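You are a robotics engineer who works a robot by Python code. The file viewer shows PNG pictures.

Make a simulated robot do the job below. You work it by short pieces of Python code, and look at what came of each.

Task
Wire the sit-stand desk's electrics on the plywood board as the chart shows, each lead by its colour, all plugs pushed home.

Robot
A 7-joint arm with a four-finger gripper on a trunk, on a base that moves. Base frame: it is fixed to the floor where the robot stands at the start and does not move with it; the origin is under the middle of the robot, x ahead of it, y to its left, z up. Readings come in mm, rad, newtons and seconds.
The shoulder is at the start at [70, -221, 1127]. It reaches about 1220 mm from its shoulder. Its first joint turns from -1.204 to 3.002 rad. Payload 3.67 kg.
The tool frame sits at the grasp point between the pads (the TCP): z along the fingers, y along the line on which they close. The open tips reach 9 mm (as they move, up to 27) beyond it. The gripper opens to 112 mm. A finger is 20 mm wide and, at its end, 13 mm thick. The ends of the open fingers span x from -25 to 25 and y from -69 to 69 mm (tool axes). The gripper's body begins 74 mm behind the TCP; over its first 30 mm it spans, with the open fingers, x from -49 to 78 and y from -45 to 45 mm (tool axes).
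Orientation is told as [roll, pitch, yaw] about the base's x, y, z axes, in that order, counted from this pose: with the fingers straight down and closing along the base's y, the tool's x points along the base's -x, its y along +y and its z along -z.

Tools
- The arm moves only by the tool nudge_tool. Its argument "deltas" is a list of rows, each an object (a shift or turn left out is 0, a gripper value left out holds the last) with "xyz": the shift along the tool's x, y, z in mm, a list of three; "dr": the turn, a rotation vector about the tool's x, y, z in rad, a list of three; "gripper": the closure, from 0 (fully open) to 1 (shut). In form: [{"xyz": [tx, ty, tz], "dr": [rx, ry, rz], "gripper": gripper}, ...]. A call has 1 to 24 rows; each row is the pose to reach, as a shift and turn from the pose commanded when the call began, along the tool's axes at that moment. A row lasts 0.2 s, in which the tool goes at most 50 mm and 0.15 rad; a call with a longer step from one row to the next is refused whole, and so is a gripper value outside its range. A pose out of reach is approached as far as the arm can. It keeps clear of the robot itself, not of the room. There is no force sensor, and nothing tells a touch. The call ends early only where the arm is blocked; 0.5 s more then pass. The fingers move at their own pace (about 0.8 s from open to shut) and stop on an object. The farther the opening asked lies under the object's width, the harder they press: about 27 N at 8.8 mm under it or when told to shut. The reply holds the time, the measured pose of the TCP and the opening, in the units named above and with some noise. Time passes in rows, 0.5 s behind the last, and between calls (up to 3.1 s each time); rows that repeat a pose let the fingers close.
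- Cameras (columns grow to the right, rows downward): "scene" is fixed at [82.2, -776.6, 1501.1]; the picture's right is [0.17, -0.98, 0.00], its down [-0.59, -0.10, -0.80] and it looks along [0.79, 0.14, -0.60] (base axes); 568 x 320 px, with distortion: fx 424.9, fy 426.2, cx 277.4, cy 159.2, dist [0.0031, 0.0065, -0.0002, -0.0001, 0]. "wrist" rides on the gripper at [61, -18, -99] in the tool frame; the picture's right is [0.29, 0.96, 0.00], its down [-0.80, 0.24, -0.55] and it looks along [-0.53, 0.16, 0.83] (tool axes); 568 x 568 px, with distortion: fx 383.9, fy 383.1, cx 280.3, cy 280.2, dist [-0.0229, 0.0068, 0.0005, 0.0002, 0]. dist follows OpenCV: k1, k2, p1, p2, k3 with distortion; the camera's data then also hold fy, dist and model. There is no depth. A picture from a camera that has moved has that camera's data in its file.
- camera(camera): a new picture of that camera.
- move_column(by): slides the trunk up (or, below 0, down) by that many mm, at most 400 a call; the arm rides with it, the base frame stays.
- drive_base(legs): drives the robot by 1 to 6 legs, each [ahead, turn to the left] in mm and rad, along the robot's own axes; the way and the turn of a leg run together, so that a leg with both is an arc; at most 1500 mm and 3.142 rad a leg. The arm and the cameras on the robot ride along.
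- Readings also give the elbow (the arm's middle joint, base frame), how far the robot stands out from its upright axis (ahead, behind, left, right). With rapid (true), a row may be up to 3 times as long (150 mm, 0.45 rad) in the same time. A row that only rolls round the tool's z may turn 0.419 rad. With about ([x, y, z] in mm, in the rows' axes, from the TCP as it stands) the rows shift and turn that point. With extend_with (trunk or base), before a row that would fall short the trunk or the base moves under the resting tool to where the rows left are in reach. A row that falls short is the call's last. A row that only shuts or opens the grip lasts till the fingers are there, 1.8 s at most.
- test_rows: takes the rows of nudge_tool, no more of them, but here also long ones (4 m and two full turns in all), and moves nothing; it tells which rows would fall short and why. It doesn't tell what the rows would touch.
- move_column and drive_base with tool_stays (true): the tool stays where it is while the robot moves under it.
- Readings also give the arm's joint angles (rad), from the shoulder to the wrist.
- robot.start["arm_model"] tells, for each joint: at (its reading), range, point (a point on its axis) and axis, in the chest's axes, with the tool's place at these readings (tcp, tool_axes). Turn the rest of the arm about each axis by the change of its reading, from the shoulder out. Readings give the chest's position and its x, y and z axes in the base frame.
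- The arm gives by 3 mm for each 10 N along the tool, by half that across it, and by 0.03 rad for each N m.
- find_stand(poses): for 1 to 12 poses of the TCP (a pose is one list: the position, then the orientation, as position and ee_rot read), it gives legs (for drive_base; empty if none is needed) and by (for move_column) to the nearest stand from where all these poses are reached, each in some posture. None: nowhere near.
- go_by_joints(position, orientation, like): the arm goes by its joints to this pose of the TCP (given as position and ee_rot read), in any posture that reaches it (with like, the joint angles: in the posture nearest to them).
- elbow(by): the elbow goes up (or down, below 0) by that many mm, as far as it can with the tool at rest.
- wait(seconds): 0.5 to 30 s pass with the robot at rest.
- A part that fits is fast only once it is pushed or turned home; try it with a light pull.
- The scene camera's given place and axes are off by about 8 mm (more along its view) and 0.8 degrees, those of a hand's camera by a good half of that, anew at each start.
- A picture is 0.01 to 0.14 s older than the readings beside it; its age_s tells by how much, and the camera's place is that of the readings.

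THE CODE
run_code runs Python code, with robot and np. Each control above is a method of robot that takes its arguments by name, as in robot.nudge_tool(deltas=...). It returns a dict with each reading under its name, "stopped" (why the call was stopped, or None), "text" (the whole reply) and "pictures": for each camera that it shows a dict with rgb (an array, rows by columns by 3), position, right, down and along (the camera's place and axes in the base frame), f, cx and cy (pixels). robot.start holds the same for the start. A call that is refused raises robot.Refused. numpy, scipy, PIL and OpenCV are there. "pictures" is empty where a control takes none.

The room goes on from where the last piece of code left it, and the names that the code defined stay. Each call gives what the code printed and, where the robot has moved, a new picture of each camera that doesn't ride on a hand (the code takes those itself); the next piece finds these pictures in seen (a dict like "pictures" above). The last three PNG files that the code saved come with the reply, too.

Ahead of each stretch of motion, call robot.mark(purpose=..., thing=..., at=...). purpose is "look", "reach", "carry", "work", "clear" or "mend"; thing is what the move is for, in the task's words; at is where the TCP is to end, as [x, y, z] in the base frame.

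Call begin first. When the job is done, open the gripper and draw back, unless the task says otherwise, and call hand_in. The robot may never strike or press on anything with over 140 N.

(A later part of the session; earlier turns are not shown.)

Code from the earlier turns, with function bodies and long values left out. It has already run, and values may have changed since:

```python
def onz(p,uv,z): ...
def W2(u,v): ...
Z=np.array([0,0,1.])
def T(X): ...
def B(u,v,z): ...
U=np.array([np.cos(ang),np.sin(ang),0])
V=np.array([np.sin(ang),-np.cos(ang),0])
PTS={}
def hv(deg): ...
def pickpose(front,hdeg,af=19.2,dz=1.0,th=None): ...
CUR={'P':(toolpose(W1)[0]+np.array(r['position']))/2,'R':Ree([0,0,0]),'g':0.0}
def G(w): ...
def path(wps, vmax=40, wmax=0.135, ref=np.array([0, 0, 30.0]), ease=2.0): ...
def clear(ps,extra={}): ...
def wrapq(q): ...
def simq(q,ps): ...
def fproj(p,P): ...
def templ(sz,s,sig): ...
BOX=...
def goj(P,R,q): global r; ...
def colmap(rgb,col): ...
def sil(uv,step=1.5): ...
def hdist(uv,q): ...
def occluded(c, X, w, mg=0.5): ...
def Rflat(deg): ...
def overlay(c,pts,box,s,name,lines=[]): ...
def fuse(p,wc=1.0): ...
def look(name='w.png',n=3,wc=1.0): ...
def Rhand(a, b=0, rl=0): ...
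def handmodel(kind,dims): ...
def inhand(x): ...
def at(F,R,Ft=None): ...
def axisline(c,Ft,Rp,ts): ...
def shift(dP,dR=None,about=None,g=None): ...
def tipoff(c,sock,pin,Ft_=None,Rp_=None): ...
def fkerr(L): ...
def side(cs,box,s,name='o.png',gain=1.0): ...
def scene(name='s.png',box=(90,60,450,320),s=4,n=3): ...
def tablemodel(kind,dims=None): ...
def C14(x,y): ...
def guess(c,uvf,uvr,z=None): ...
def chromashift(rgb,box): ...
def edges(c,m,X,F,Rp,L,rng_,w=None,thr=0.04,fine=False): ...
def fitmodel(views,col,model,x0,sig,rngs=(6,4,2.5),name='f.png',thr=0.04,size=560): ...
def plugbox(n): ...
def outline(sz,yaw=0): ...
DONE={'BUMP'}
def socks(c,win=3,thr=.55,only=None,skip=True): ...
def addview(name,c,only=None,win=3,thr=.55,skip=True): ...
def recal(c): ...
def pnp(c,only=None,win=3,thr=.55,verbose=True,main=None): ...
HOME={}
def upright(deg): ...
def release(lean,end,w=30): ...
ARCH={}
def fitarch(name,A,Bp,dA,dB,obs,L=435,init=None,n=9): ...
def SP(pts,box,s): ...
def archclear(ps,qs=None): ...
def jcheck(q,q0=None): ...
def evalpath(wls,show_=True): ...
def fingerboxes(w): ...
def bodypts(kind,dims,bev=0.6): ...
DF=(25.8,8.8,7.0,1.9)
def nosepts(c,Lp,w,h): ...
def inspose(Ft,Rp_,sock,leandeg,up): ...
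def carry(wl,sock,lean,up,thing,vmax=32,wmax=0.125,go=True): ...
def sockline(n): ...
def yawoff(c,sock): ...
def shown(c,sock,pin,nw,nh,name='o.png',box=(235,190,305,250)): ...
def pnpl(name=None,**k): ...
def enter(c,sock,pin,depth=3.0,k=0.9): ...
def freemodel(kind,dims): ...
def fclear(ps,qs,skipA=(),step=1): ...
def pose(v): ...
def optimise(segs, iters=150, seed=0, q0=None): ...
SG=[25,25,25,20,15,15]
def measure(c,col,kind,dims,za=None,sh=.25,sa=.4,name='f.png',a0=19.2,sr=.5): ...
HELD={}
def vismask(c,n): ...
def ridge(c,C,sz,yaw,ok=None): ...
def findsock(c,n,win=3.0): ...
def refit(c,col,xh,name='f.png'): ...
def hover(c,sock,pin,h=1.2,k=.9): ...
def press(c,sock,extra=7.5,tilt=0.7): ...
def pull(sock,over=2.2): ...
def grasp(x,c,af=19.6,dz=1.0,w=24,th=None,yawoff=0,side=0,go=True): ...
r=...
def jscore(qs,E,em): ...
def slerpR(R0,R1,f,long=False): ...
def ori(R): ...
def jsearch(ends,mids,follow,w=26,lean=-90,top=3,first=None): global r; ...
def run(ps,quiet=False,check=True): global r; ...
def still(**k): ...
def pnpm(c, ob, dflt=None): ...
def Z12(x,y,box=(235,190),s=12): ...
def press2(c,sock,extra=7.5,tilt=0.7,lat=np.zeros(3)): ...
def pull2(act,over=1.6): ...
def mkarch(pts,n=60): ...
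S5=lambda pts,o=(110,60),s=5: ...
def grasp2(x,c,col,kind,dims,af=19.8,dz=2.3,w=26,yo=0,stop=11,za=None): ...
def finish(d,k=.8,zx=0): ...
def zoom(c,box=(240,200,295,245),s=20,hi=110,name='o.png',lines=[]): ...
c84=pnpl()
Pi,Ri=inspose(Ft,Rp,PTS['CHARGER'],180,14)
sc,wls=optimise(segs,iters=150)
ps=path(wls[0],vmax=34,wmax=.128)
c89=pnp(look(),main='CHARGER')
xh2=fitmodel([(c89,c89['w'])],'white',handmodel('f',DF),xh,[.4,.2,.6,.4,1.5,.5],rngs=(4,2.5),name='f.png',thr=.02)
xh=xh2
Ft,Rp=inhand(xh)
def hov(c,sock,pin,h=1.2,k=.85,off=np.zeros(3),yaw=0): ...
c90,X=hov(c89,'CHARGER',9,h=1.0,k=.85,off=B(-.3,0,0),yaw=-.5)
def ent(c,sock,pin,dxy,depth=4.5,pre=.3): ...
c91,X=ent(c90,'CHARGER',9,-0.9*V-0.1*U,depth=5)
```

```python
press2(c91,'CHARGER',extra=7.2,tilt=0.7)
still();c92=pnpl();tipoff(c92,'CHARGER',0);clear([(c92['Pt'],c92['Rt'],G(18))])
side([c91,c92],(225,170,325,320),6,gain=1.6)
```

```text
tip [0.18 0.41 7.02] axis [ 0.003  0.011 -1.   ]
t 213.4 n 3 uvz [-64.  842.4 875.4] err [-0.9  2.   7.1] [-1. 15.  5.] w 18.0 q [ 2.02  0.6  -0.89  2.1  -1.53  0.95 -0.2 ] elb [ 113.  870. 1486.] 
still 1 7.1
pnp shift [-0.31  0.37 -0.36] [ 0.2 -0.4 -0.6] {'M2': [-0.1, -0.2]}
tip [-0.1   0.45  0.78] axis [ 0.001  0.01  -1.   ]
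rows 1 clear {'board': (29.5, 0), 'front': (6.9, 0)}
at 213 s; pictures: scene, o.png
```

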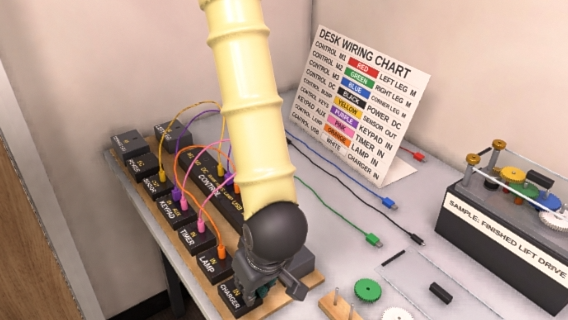

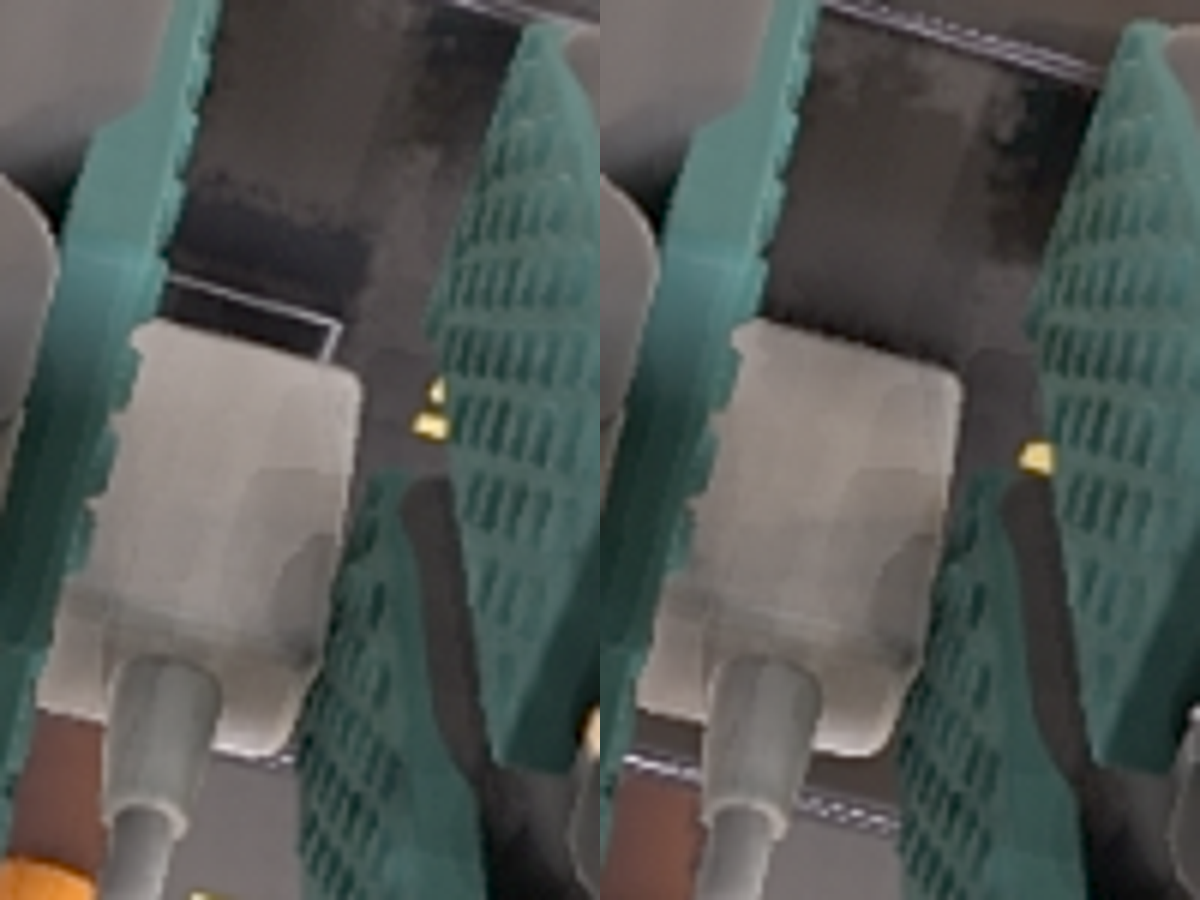

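```python
run([shift(-2.5*Z,upright(.3),Ft)]);HOME['tilt']+=.3
still();c93=pnpl();tipoff(c93,'CHARGER',0)
side([c84,c92,c93],(245,200,300,245),8,gain=1.8)
```

```text
t 213.9 n 1 uvz [-63.8 842.4 875.4] err [-1.   2.   9.5] [-1. 15.  1.] w 18.0 q [ 2.02  0.6  -0.89  2.1  -1.52  0.95 -0.2 ] elb [ 118.  872. 1485.] 
still 0 2.9
pnp shift [ 0.11 -0.03  0.3 ] [-0.2  0.3  0.1] {'M2': [-0.0, 0.1]}
tip [0.25 0.14 0.31] axis [-0.002  0.009 -1.   ]
at 214 s; pictures: scene, o.png
```

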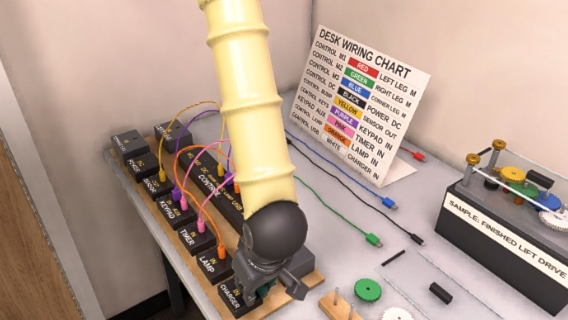

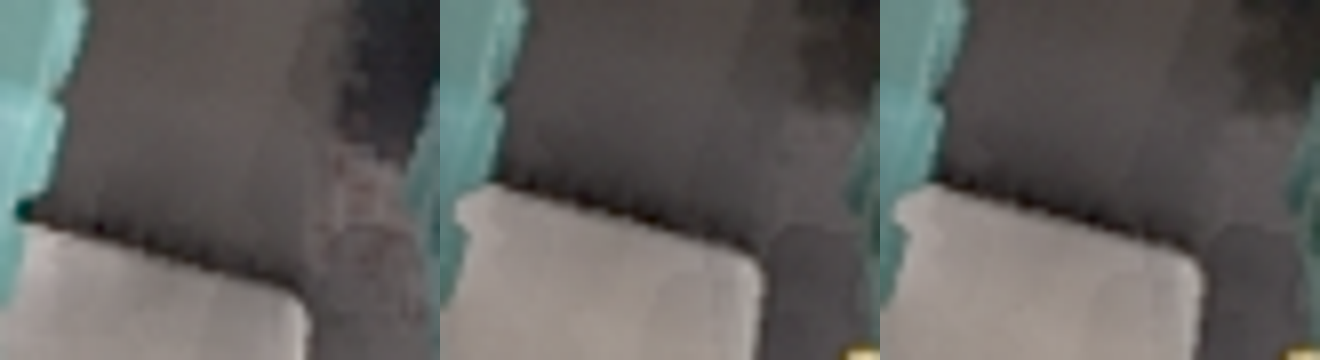

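```python
pull2(r['position'][2],2.2)
still();c94=pnpl();tipoff(c94,'CHARGER',0)
side([c93,c94],(235,180,315,260),8,gain=1.8)
p=scene('s.png',(330,170,450,270),10,n=6)
g=[T(onz(p,uv,807)) for uv in [(376,242),(367,235)]];print(np.round(g))
xg=fitmodel([(p,None)],'green',tablemodel('f',DF),[g[0][0],g[0][1],807,180],[5,5,.05,6],rngs=(3,2.5))
```

```text
t 214.6 n 2 uvz [-63.1 844.6 876. ] err [ 0.4  4.1 -1.1] [  2. -10.   2.] w 18.0 q [ 2.02  0.58 -0.89  2.11 -1.52  0.94 -0.2 ] elb [ 121.  870. 1488.] 
still 5 11.8
pnp shift [ 0.01 -0.07 -0.06] [ 0.1 -0.1  0.1] {'M2': [0.0, -0.0]}
tip [-0.1   0.84  0.88] axis [-0.011  0.006 -1.   ]
[[ -82. 1149.  807.]
 [ -55. 1148.  807.]]
fit [ -83.62 1148.76  807.    178.59] n [22] med px 0.07
at 215 s; pictures: scene, o.png, s.png, f.png
```

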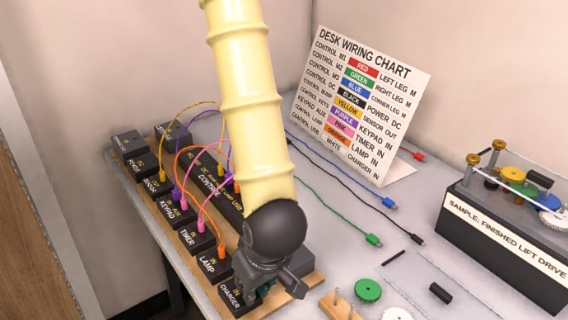

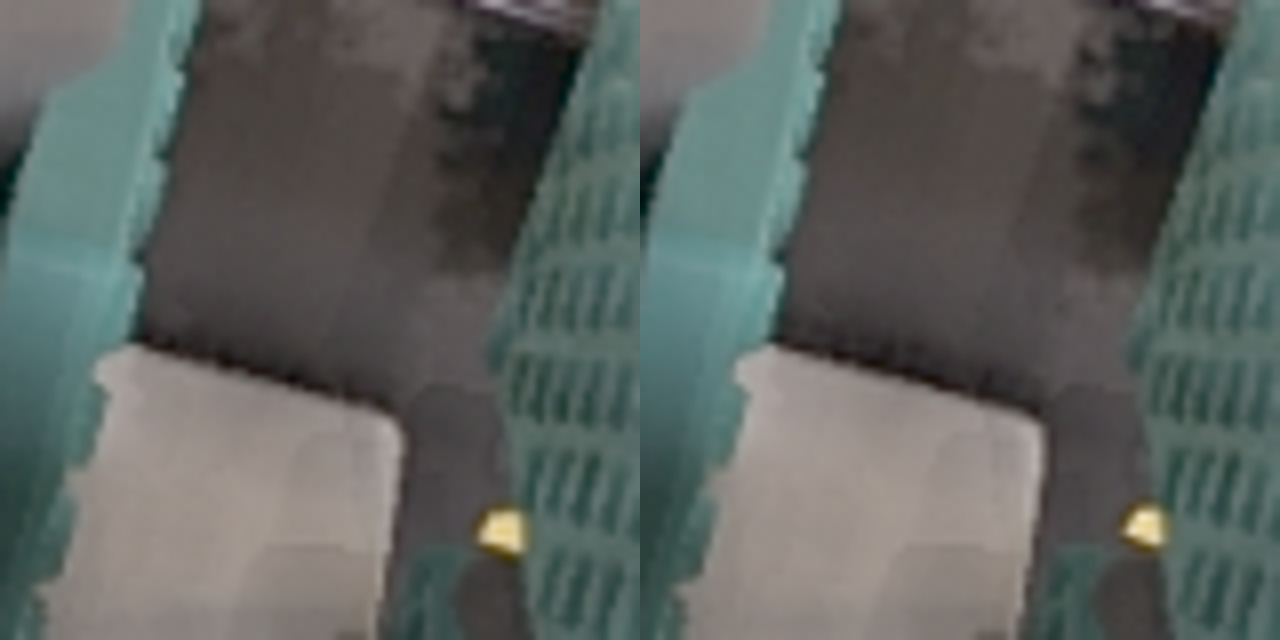

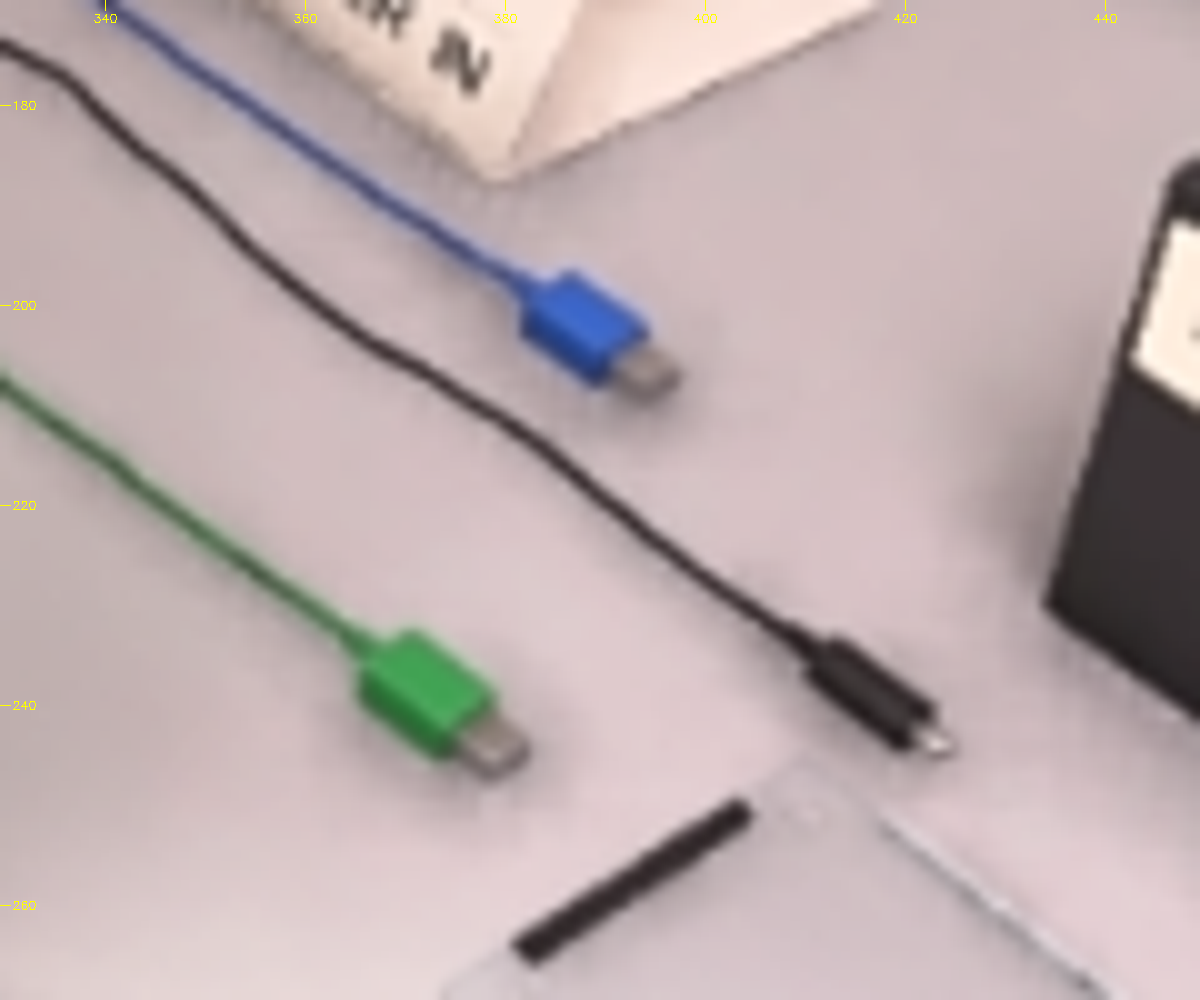

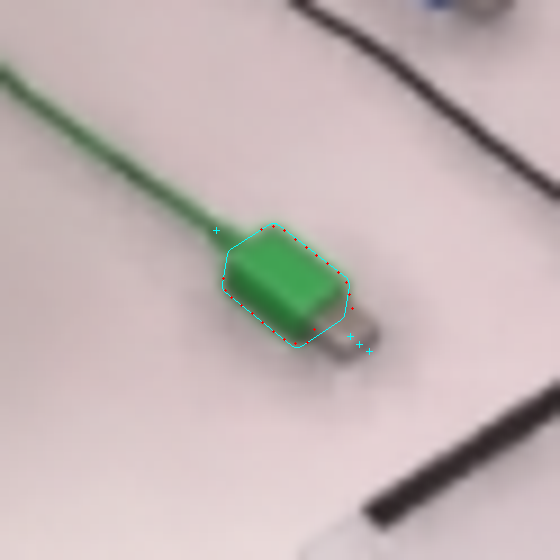

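```python
DONE.add('CHARGER');plugbox('CHARGER');HELD.clear()
ps_=scene('s.png',(300,230,568,320),5,n=3)
for uv,z in [((338,290),880),((337,322),815),((352,305),880),((367,290),815)]: print(uv,T(onz(ps_,uv,z)).round())
BOX['pegs']=(-600,-120,840,1110,885)
ARCH['white']=mkarch([[159,968,885],[160,980,930],[140,1020,965],[80,1030,975],[20,970,975],[-20,890,950],[-36,850,905],[-36,845,875]])
P0,R0=CUR['P'].copy()-1.5*Z,CUR['R'].copy()
Pg,Rg=pickpose(B(xg[0],xg[1],0),xg[3],af=19.8,dz=2.3)
segs=[dict(start=[(P0+28*Z+18*hv(180),R0,G(27))],via=[([-75,930,925,180,-12,0],SG),([-85,1070,915,180,25,0],SG)],end=[(Pg+55*Z,Rg)],trim=(3,3)),
      dict(via=[],end=[(Pg,Rg)],trim=(9,9))]
sc,wls=optimise(segs,iters=160)
ps,qs=evalpath(wls)
```

```text
(338, 290) [-165.  957.  880.]
(337, 322) [-181.  946.  815.]
(352, 305) [-201.  956.  880.]
(367, 290) [-164. 1039.  815.]
score 0.22 [[-106.0, 917.0, 978.0, 139.0, 5.0, 18.0], [-83.0, 1099.0, 921.0, 184.0, 18.0, 28.0]]
   rows,mg,j6,dq,elbow u,u,z,(box,arch) [23.0, 0.32, 0.09, 0.23, 116.0, 282.0, 1347.0, (36, 26)]
   rows,mg,j6,dq,elbow u,u,z,(box,arch) [4.0, 0.77, 1.01, 0.04, 253.0, 260.0, 1296.0, None]
rows 26 clear {'table': (2.3, 25), 'board': (38.6, 0), 'front': (17.1, 0), 'pCHARGER': (-5.6, 0), 'pegs': (17.6, 2)}
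arches {'pink': (35, 25, 'forearm'), 'white': (2, 0, 'fingers')}
margins [0.81 0.66 1.4  0.32 1.29 0.99 2.05] j6min 0.08 dq 0.23 err 0.000 elbow u 116.0 283.0 zmin 1296.0 end [ 1.58  0.39 -0.48  1.18 -0.8  -1.02 -0.65]
at 215 s; pictures: s.png
```

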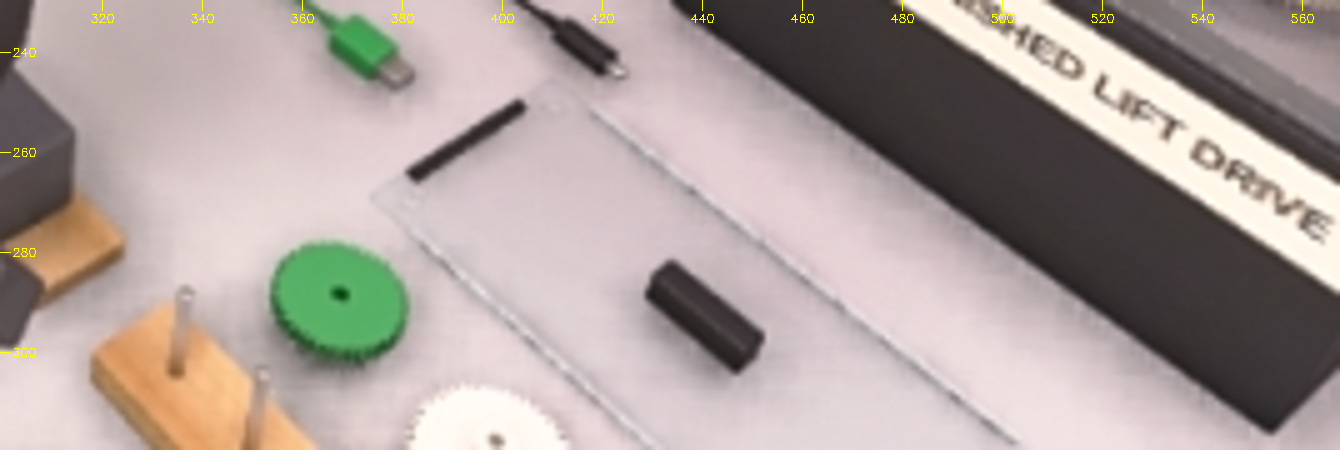

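```python
BOX['pegs']=(-600,-148,840,1110,885)
for vs in ([[-75,930,925,180,-12,0],[-85,1070,915,180,25,0]],[[-85,930,935,172,-15,5],[-90,1080,915,175,15,10]],[[-85,930,935,180,-20,-8],[-90,1080,915,180,15,-15]],[[-85,930,945,165,-10,10],[-90,1085,920,175,15,20]]):
    evalpath([[(P0+28*Z+18*hv(180),R0,G(27))]+[pose(v) for v in vs]+[(Pg+55*Z,Rg)]]);print()
```

```text
rows 17 clear {'board': (38.3, 0), 'front': (16.9, 0), 'pCHARGER': (-5.6, 0)}
arches {'yellow': (31, 16, 'forearm'), 'purple': (-6, 16, 'forearm'), 'pink': (-14, 16, 'forearm'), 'orange': (2, 16, 'forearm'), 'white': (2, 0, 'fingers')}
margins [0.9  0.38 1.03 0.39 0.52 1.01 1.45] j6min 0.80 dq 0.14 err 0.000 elbow u 116.0 399.0 zmin 1071.0 end [ 1.06 -0.01 -1.54  1.27 -2.34  1.    1.55]

rows 18 clear {'board': (38.4, 0), 'front': (16.9, 0), 'pCHARGER': (-5.6, 0)}
arches {'yellow': (31, 17, 'forearm'), 'purple': (-6, 17, 'forearm'), 'pink': (-15, 17, 'forearm'), 'orange': (1, 17, 'forearm'), 'white': (2, 0, 'fingers')}
margins [0.87 0.38 1.02 0.39 0.54 0.99 1.46] j6min 0.62 dq 0.20 err 0.000 elbow u 116.0 399.0 zmin 1069.0 end [ 1.06 -0.01 -1.55  1.27 -2.33  1.    1.54]

rows 18 clear {'board': (38.8, 0), 'front': (17.4, 0), 'pCHARGER': (-5.6, 0)}
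arches {'yellow': (32, 17, 'forearm'), 'purple': (-5, 17, 'forearm'), 'pink': (-12, 17, 'forearm'), 'orange': (4, 17, 'forearm'), 'white': (2, 0, 'fingers')}
margins [0.9  0.39 1.04 0.4  0.51 0.84 1.45] j6min 0.96 dq 0.15 err 0.000 elbow u 116.0 374.0 zmin 1074.0 end [ 1.07 -0.01 -1.53  1.27 -2.35  0.99  1.56]

rows 18 clear {'board': (38.6, 0), 'front': (17.2, 0), 'pCHARGER': (-5.6, 0)}
arches {'yellow': (32, 17, 'forearm'), 'purple': (-5, 17, 'forearm'), 'pink': (-11, 17, 'forearm'), 'orange': (5, 17, 'forearm'), 'white': (2, 0, 'fingers')}
margins [0.86 0.37 1.05 0.38 0.5  1.02 1.44] j6min 0.35 dq 0.38 err 0.000 elbow u 116.0 406.0 zmin 1077.0 end [ 1.08 -0.01 -1.52  1.27 -2.37  0.99  1.56]
at 215 s; pictures: none, as the robot has not moved
```

```python
segs=[dict(start=[(P0+28*Z+18*hv(180),R0,G(27))],via=[([-95,920,955,150,0,18],SG),([-83,1090,921,180,18,26],SG)],end=[(Pg+55*Z,Rg)],trim=(3,3)),dict(via=[],end=[(Pg,Rg)],trim=(0,0),skip=('white',))]
sc,wls=optimise(segs,iters=120)
ps=release(180,wls[0][1:],w=27)
qs,E,em=simq(np.array(r['joint angles']),ps);js=jscore(qs,E,em);print(js,len(ps),qs[-1].round(2));clear(ps[4:]);archclear(ps[4:],qs[4:])
if js[1][5]>1250 and js[1][2]<.3:
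    robot.mark(purpose='reach',thing='green lead, first plug',at=[float(a) for a in Pg.round()])
    run(ps)
    still();c95=look()
    p=scene('s.png',(110,80,360,320),5,n=6)
```

```text
score -2.13 [[-100.0, 894.0, 955.0, 137.0, -8.0, 16.0], [-95.0, 1091.0, 899.0, 186.0, 11.0, 31.0]]
   rows,mg,j6,dq,elbow u,u,z,(box,arch) [24.0, 0.38, 0.09, 0.21, 116.0, 275.0, 1339.0, (31, 28)]
   rows,mg,j6,dq,elbow u,u,z,(box,arch) [4.0, 0.74, 0.98, 0.04, 265.0, 273.0, 1289.0, (9, 37)]
(np.float64(0.9681281228690444), (np.float64(0.38), np.float64(0.09), np.float64(0.21), np.float64(116.0), np.float64(275.0), np.float64(1339.0))) 26 [ 1.66  0.34 -0.56  1.27 -0.76 -0.98 -0.69]
rows 22 clear {'pCHARGER': (36.9, 0), 'pegs': (30.4, 12)}
arches {'white': (21, 16, 'wrist')}
t 217.9 n 13 uvz [-111.3  978.9  977.5] err [1.6 2.7 3.9] [ 6. -1.  5.] w 27.2 q [ 2.13  0.44 -1.04  2.06 -1.27  0.81 -0.66] elb [ 173.  834. 1556.] 
t 220.9 n 13 uvz [ -46.4 1150.8  892.6] err [1.2 2.9 2.3] [ 1. -4.  5.] w 27.2 q [ 1.66  0.34 -0.57  1.27 -0.75 -0.98 -0.7 ] elb [ 277.  855. 1341.] 
still 5 6.0
at 221 s; pictures: scene, w.png, s.png
```

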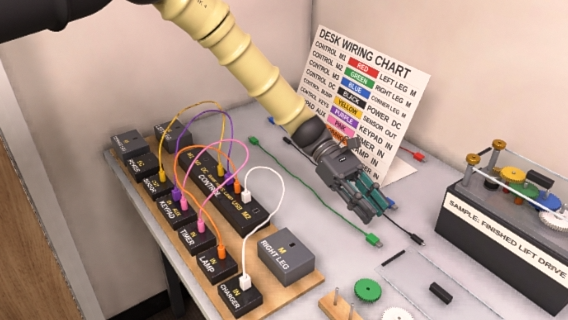

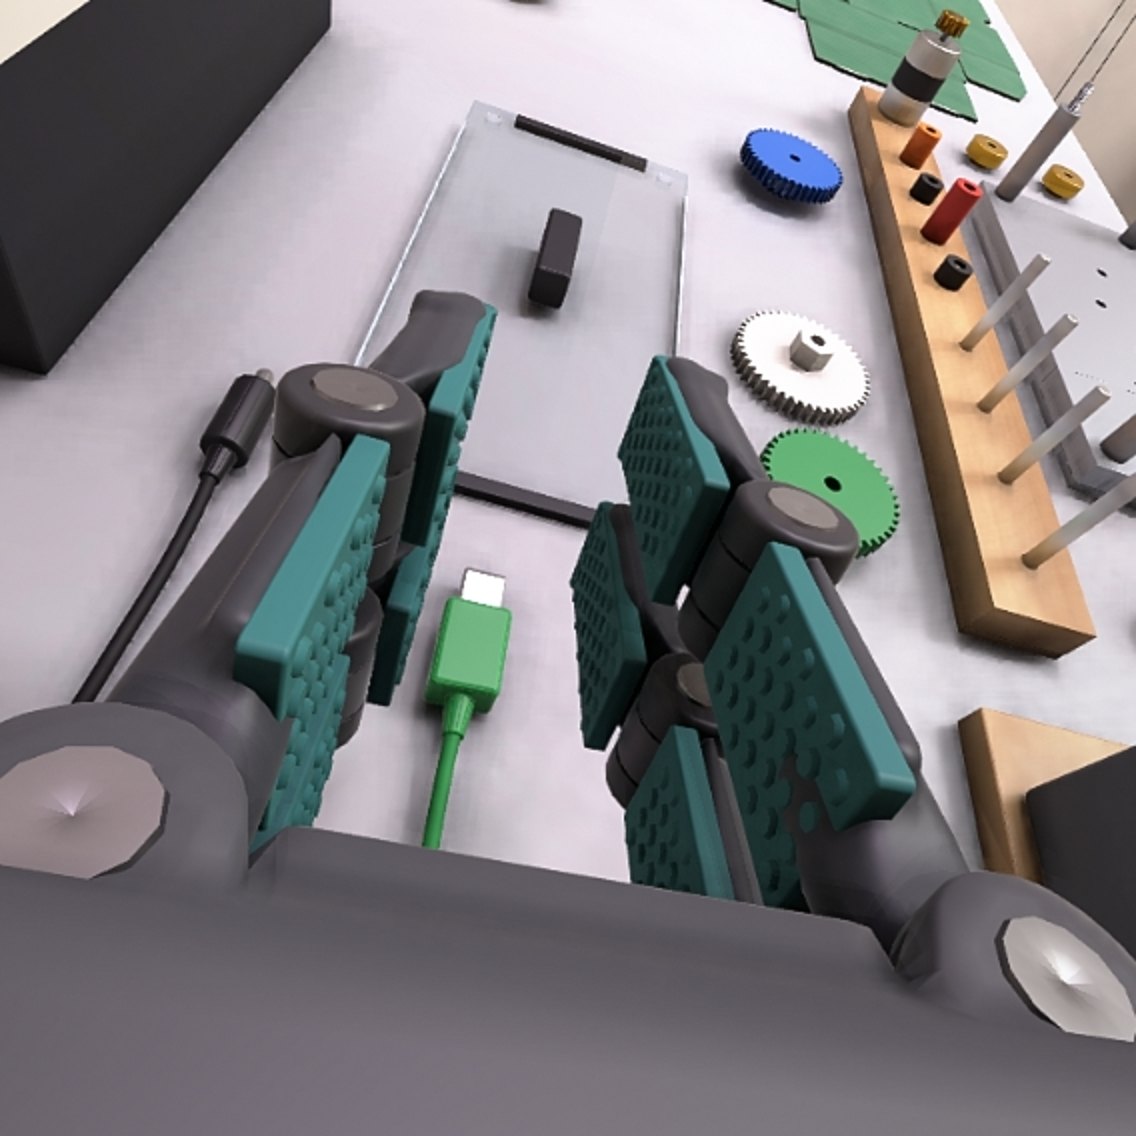

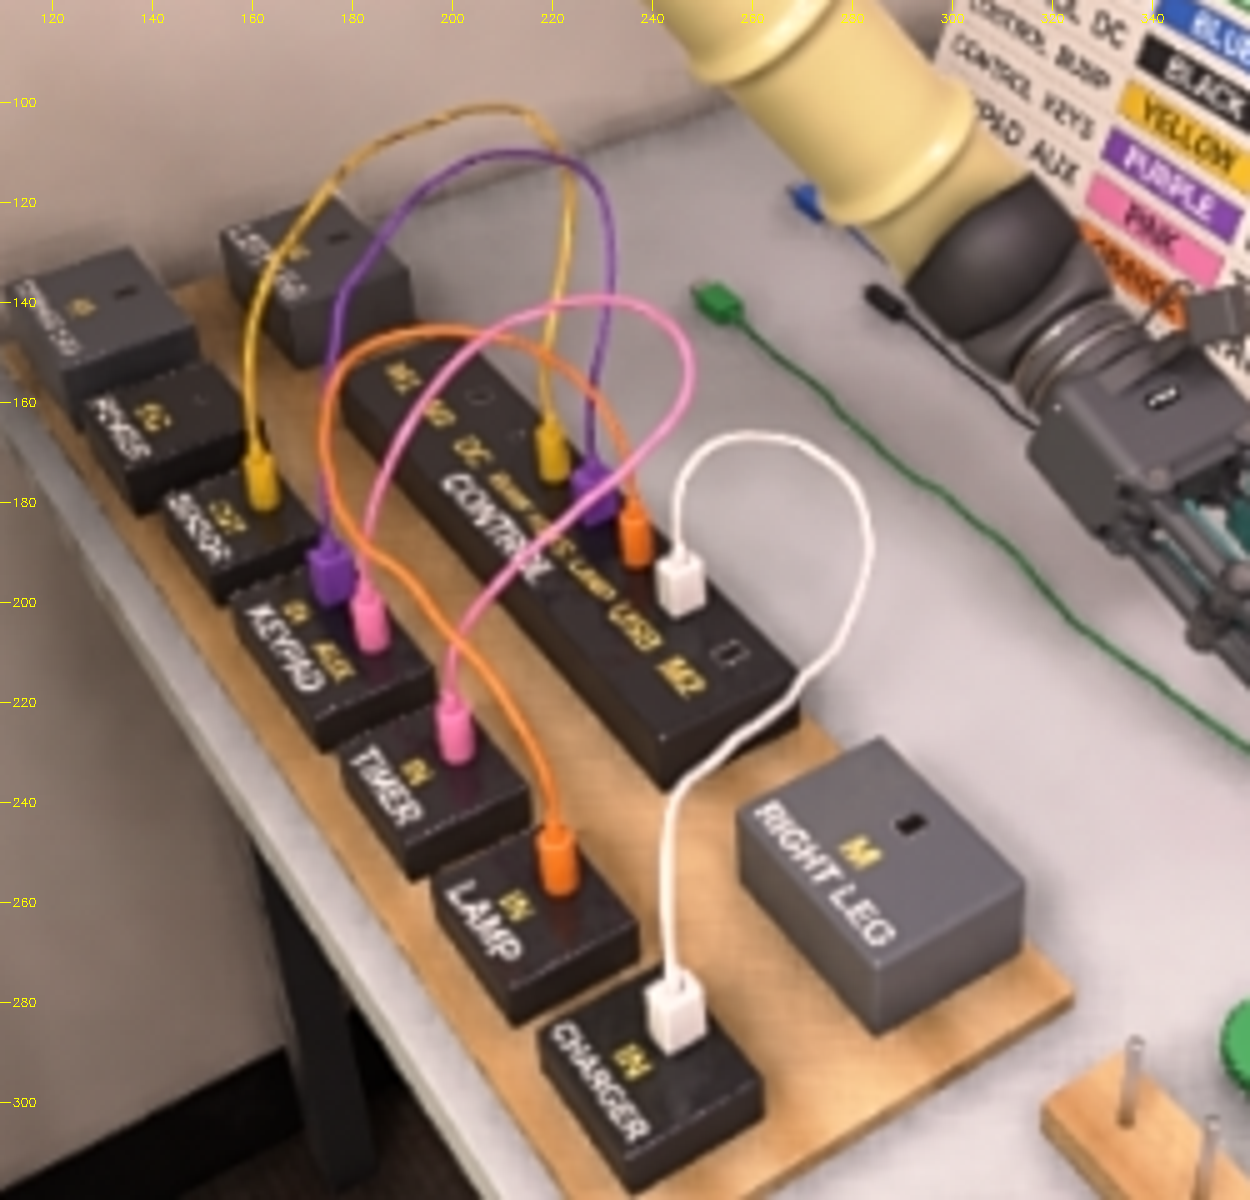

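```python
wp=S5([(680,500),(700,455),(750,435),(810,448),(855,490),(870,545),(860,610),(825,662),(790,700),(735,742),(690,785),(670,830),(668,900)],o=(110,80))
for init in ([B(160,1010,950),B(130,1060,960),B(70,1020,950),B(20,930,950),B(-25,860,940)],[B(160,1000,970),B(110,1020,1010),B(40,970,1020),B(0,890,990),B(-30,850,940)],[B(180,1020,930),B(170,1090,900),B(120,1050,880),B(50,950,900),B(-10,870,930)]):
    fitarch('white',PTS['USB']+35*Z,PTS['CHARGER']+35*Z,Z,Z,[(p,wp)],init=init)
c95=look(None,n=5)
g=guess(c95,(478,618),(460,700));print(np.round(g,1))
x=fitmodel([(c95,None)],'green',tablemodel('f',DF),[g[0],g[1],807,g[3]],[6,6,.05,8],rngs=(7,4,2.5))
def nosebox(F,R,L,w,h):
    P=lambda a,b,c_:F+R@np.array([a,b,c_])
    return [[P(L,-w,h),P(L,w,h),P(L,w,-h),P(L,-w,-h),P(L,-w,h)],[P(0,-w,h),P(L,-w,h)],[P(0,w,h),P(L,w,h)],[P(0,w,-h),P(L,w,-h)],[P(0,-w,-h),P(L,-w,-h)]]
overlay(c95,[],(215,272,270,320),18,'o.png',lines=nosebox(B(*x[:3]),Rflat(x[3]),13,5.8,3.9))
```

```text
white [[159.0, 968.0, 882.0], [152.0, 969.0, 921.0], [131.0, 971.0, 953.0], [102.0, 975.0, 978.0], [65.0, 977.0, 992.0], [27.0, 972.0, 999.0], [-7.0, 955.0, 998.0], [-30.0, 926.0, 991.0], [-35.0, 891.0, 976.0], [-29.0, 862.0, 952.0], [-31.0, 847.0, 917.0], [-36.0, 844.0, 878.0]] cost 27.1
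white [[159.0, 968.0, 882.0], [152.0, 969.0, 921.0], [131.0, 971.0, 953.0], [102.0, 975.0, 978.0], [65.0, 977.0, 992.0], [27.0, 972.0, 999.0], [-7.0, 955.0, 998.0], [-30.0, 926.0, 991.0], [-35.0, 891.0, 976.0], [-29.0, 862.0, 952.0], [-31.0, 847.0, 917.0], [-36.0, 844.0, 878.0]] cost 27.1
white [[159.0, 968.0, 882.0], [152.0, 969.0, 921.0], [131.0, 971.0, 953.0], [102.0, 975.0, 978.0], [65.0, 977.0, 992.0], [27.0, 972.0, 999.0], [-7.0, 955.0, 998.0], [-30.0, 926.0, 991.0], [-35.0, 891.0, 976.0], [-29.0, 862.0, 952.0], [-31.0, 847.0, 917.0], [-36.0, 844.0, 878.0]] cost 27.1
[ -81.  1149.7  806.5  179.8]
fit [ -82.18 1150.44  807.    178.18] n [100] med px 0.19
at 221 s; pictures: f.png, o.png
```

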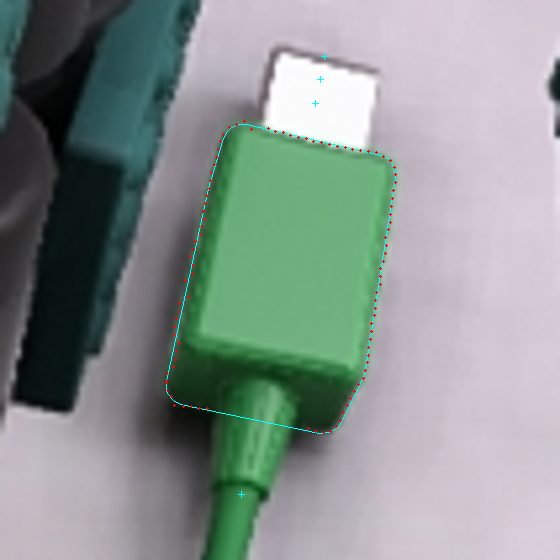

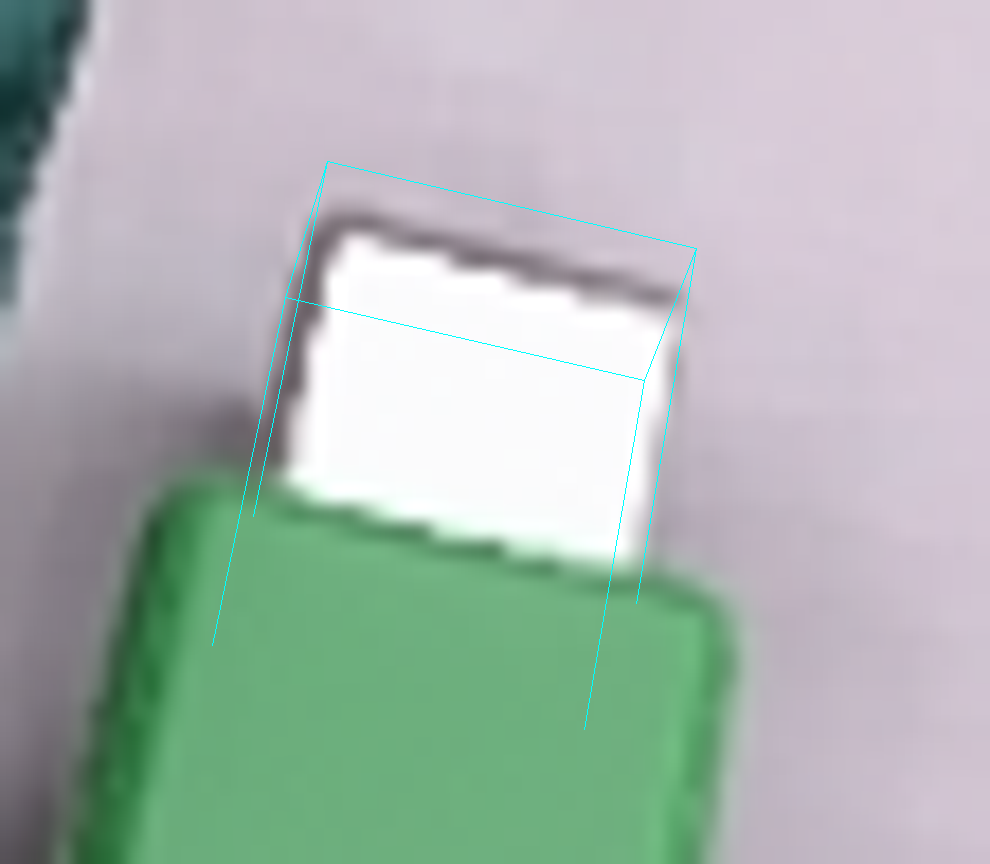

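```python
c96,x2,d=grasp2(x,c95,'green','f',DF,af=19.6)
```

```text
rows 5 clear {'table': (13.3, 4)}
t 222.2 n 5 uvz [ -45.6 1149.9  847.9] err [1.3 1.6 1.6] [ 2. -3.  5.] w 26.3 q [ 1.58  0.35 -0.54  1.2  -0.74 -0.98 -0.69] elb [ 272.  856. 1299.] 
still 0 4.0
fit [ -80.47 1150.37  806.99  178.8 ] n [120] med px 0.21
left to go [  1.    -0.24 -11.77]
at 222 s; pictures: scene, f.png
```

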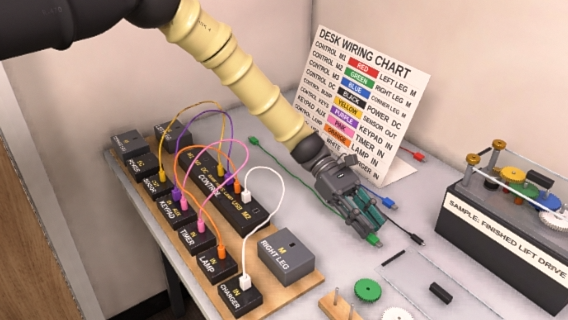

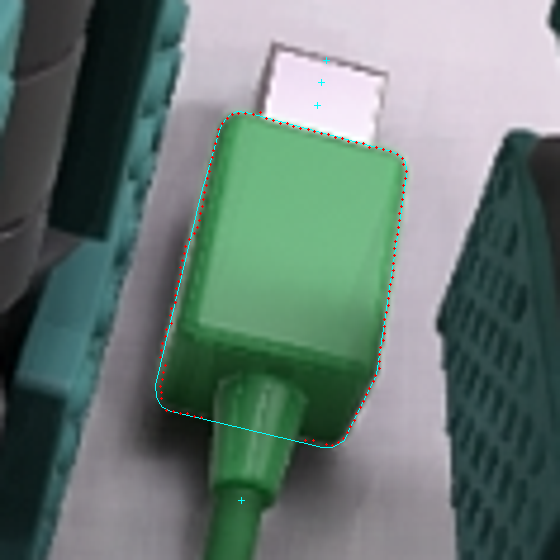

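```python
finish(d-0.7*U,zx=-.4)
still();c97=look(); HELD.update(kind='f',dims=DF,nose=(11,5.9,3.9)); xh=measure(c97,'green','f',DF); Ft,Rp=inhand(xh)
wl=[shift(45*Z)[:2],pose([30,1130,891,180,14,0]),pose([100,1055,885,180,-20,3])]
ps=carry(wl,'M2',180,17.5,'green plug',go=False)
```

```text
t 223.5 n 4 uvz [ -45.2 1150.9  838.9] err [1.4 2.9 4. ] [1. 0. 4.] w 18.0 q [ 1.56  0.35 -0.53  1.18 -0.73 -0.98 -0.69] elb [ 271.  858. 1292.] 
still 0 4.6
prior h,a 3.01 21.01
fit [19.15  3.03 -0.41 20.95  0.12  0.24] n [76] med px 0.17
rows 18 clear {'ctl': (25.5, 17), 'pUSB': (29.9, 17)}
arches {'pink': (31, 18, 'fingers'), 'white': (-31, 19, 'body')}
margins [0.18 0.74 2.   0.58 2.12 1.03 1.73] j6min 0.31 dq 0.11 err 0.000 elbow u -186.0 275.0 end [ 2.73  1.1  -0.53  1.93 -0.62 -0.31 -1.26]
at 224 s; pictures: scene, w.png, f.png
```

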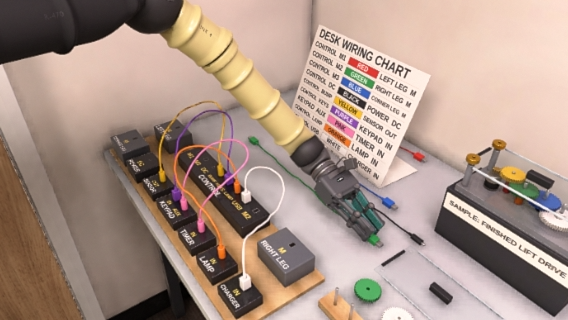

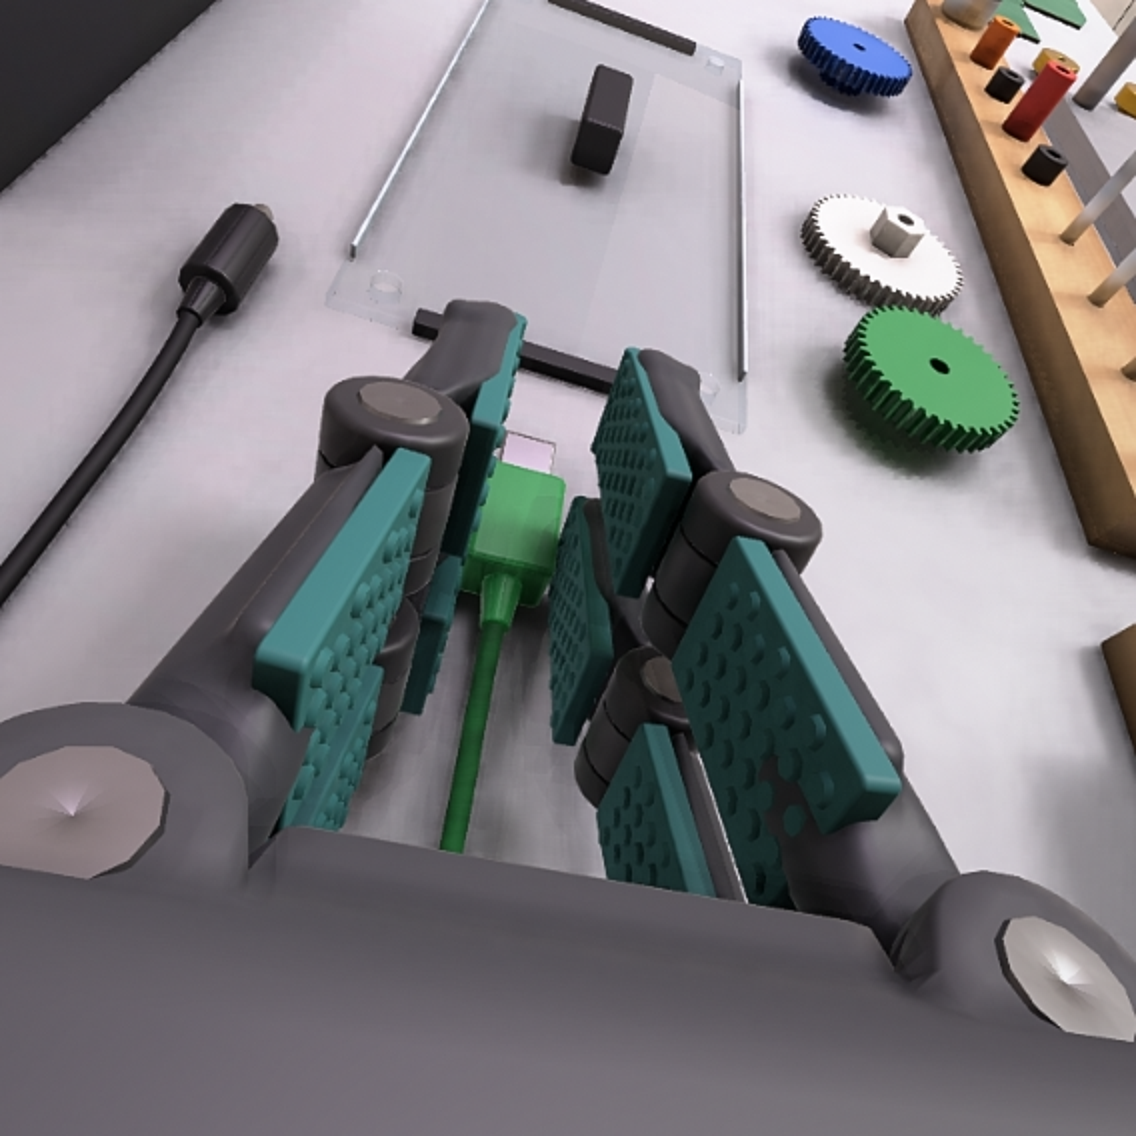

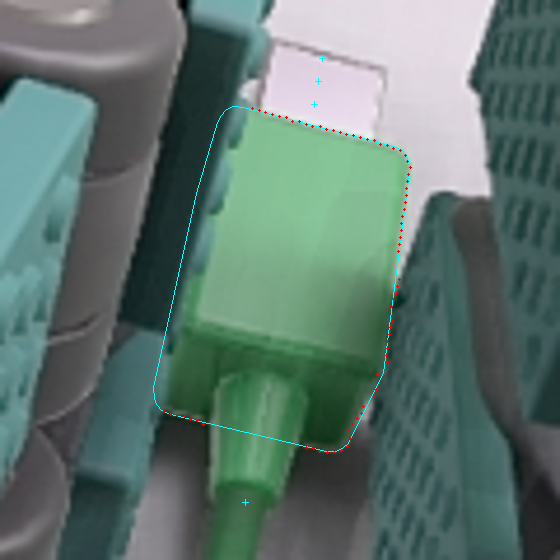

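```python
ps=carry(wl,'M2',180,17.5,'green lead, first plug to CONTROL M2')
still();c98=pnp(look(),main='M2')
xh2=fitmodel([(c98,c98['w'])],'green',handmodel('f',DF),xh,[.4,.2,.6,.4,1.5,.5],rngs=(4,2.5),name='f.png',thr=.02)
tipoff(c98,'M2',12);tipoff(c98,'M2',12,*inhand(xh2));yawoff(c98,'M2')
shown(c98,'M2',11,5.9,3.9,box=(235,175,305,245))
```

```text
rows 18 clear {'ctl': (25.5, 17), 'pUSB': (29.9, 17)}
arches {'pink': (31, 18, 'fingers'), 'white': (-31, 19, 'body')}
margins [0.18 0.74 2.   0.58 2.12 1.03 1.73] j6min 0.31 dq 0.11 err 0.000 elbow u -186.0 275.0 end [ 2.73  1.1  -0.53  1.93 -0.62 -0.31 -1.26]
t 228.9 n 21 uvz [ 88.  972.2 902.1] err [-0.9  4.6  1.7] [ 2. -1.  8.] w 18.0 q [ 2.72  1.08 -0.52  1.94 -0.61 -0.3  -1.25] elb [-177.  795. 1520.] 
still 1 6.3
pnp shift [-0.49  0.85 -0.3 ] [-0.2 -0.1 -0.1] {'M2': [-0.0, -0.0]}
fit [19.41  3.05 -0.28 20.88  0.13  0.33] n [77] med px 0.17
tip [-1.46  3.65  6.15] axis [-0.002 -0.002 -1.   ]
tip [-1.47  3.52  5.89] axis [-0.    -0.002 -1.   ]
yaw off -0.72
at 229 s; pictures: scene, w.png, f.png, o.png
```

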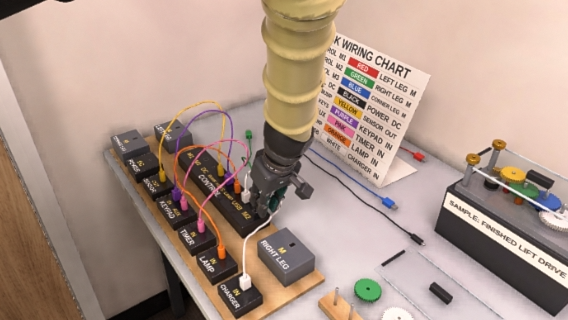

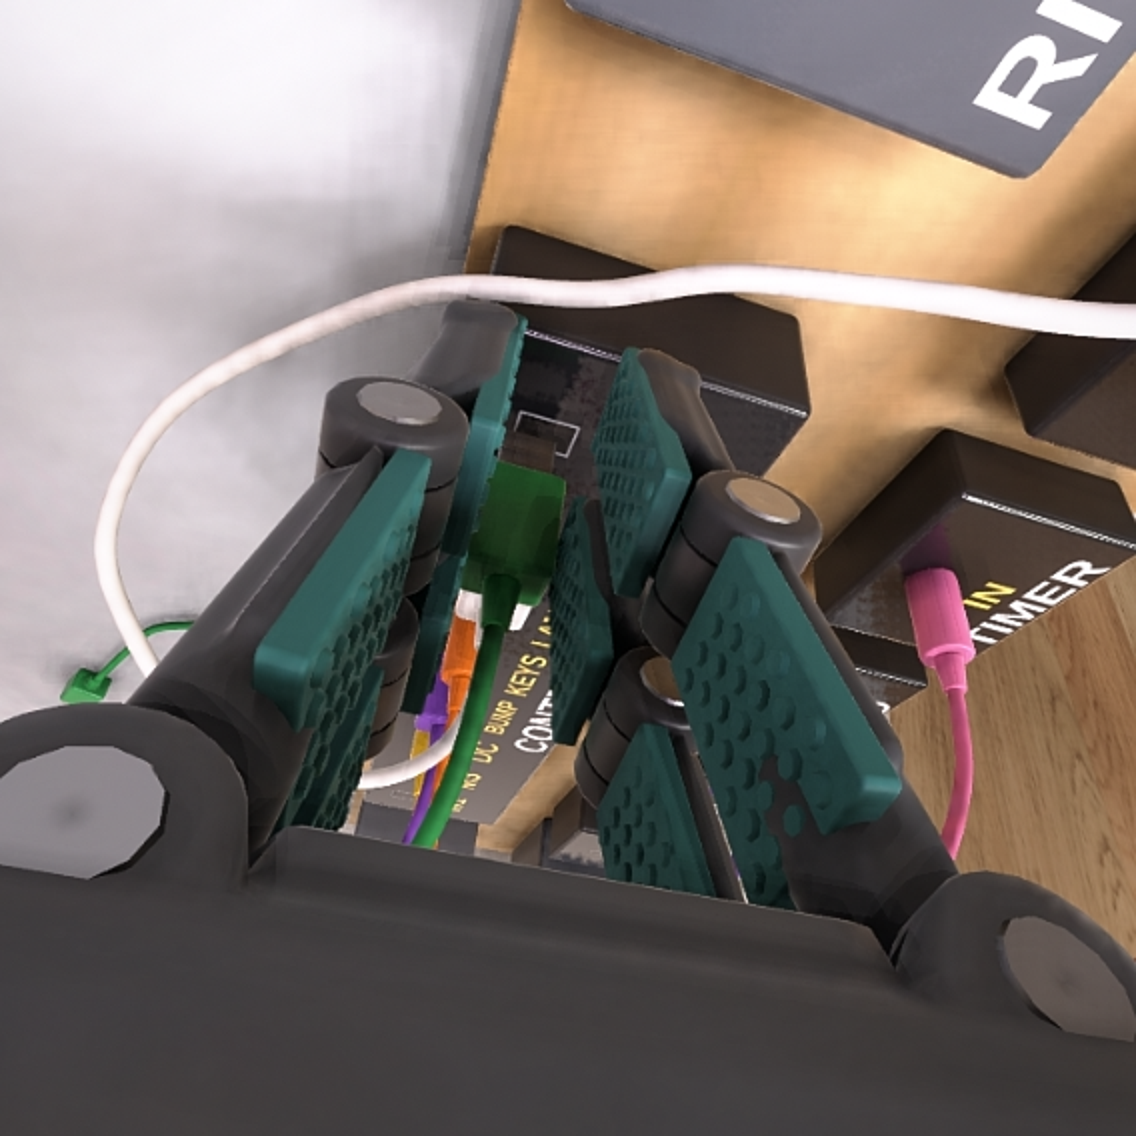

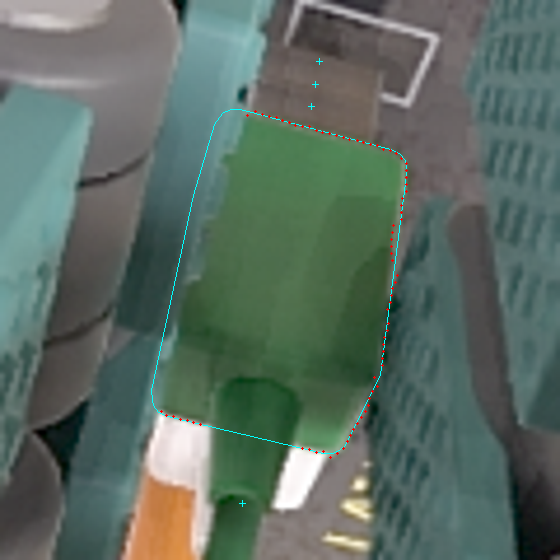

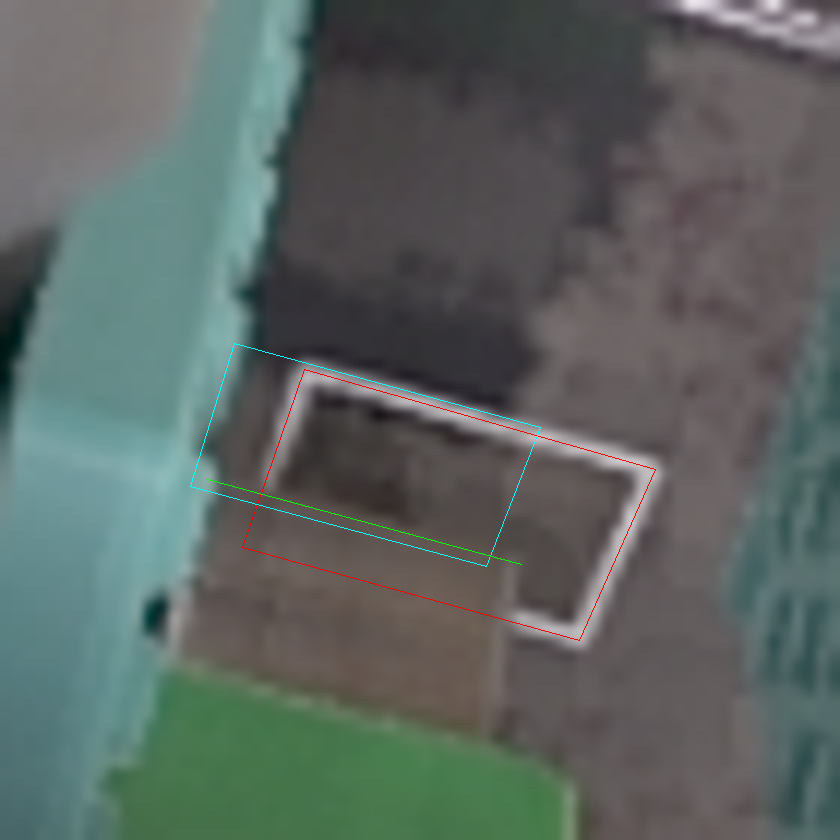

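```python
p=scene(None or 's.png',(200,130,320,320),5,n=4)
wp2=[W2(*q) for q in [(450,735),(410,772),(365,782),(150,670),(115,610),(105,540),(130,460),(200,385),(300,333),(400,295),(480,288),(600,294),(700,280),(800,280),(950,298),(1130,320)]]
fitarch('white',PTS['USB']+35*Z,PTS['CHARGER']+35*Z,Z,Z,[(p,wp),(c98,wp2)],init=[B(180,1020,930),B(170,1090,900),B(120,1050,880),B(50,950,900),B(-10,870,930)])
xh=xh2;Ft,Rp=inhand(xh)
robot.mark(purpose='work',thing='green plug into CONTROL M2',at=[float(a) for a in inspose(Ft,Rp,PTS['M2'],180,0)[0].round()])
c99,X=hov(c98,'M2',12,h=1.3,k=.87,off=B(-.2,0,0),yaw=-.4);yawoff(c99,'M2')
shown(c99,'M2',11,5.9,3.9,box=(235,175,305,245))
```

```text
white [[159.0, 968.0, 882.0], [161.0, 980.0, 915.0], [153.0, 1006.0, 928.0], [127.0, 1030.0, 918.0], [93.0, 1033.0, 904.0], [64.0, 1011.0, 899.0], [39.0, 981.0, 907.0], [19.0, 950.0, 922.0], [5.0, 915.0, 933.0], [-7.0, 879.0, 931.0], [-24.0, 854.0, 911.0], [-36.0, 844.0, 878.0]] cost 151.4
tip [-1.47  3.52  5.89] axis [-0.    -0.002 -1.   ]
t 230.1 n 2 uvz [ 88.8 969.6 895.5] err [-1.3  5.3 -0.4] [4. 0. 4.] w 18.0 q [ 2.71  1.1  -0.52  1.93 -0.61 -0.3  -1.25] elb [-181.  798. 1512.] 
still 1 1.9
pnp shift [-0.67  0.63 -0.61] [-0.1 -0.2 -0.1] {'M2': [-0.0, -0.0]}
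tip [-0.33  0.49 -0.03] axis [ 0.001 -0.005 -1.   ]
yaw off -0.05
at 230 s; pictures: scene, s.png, o.png
```

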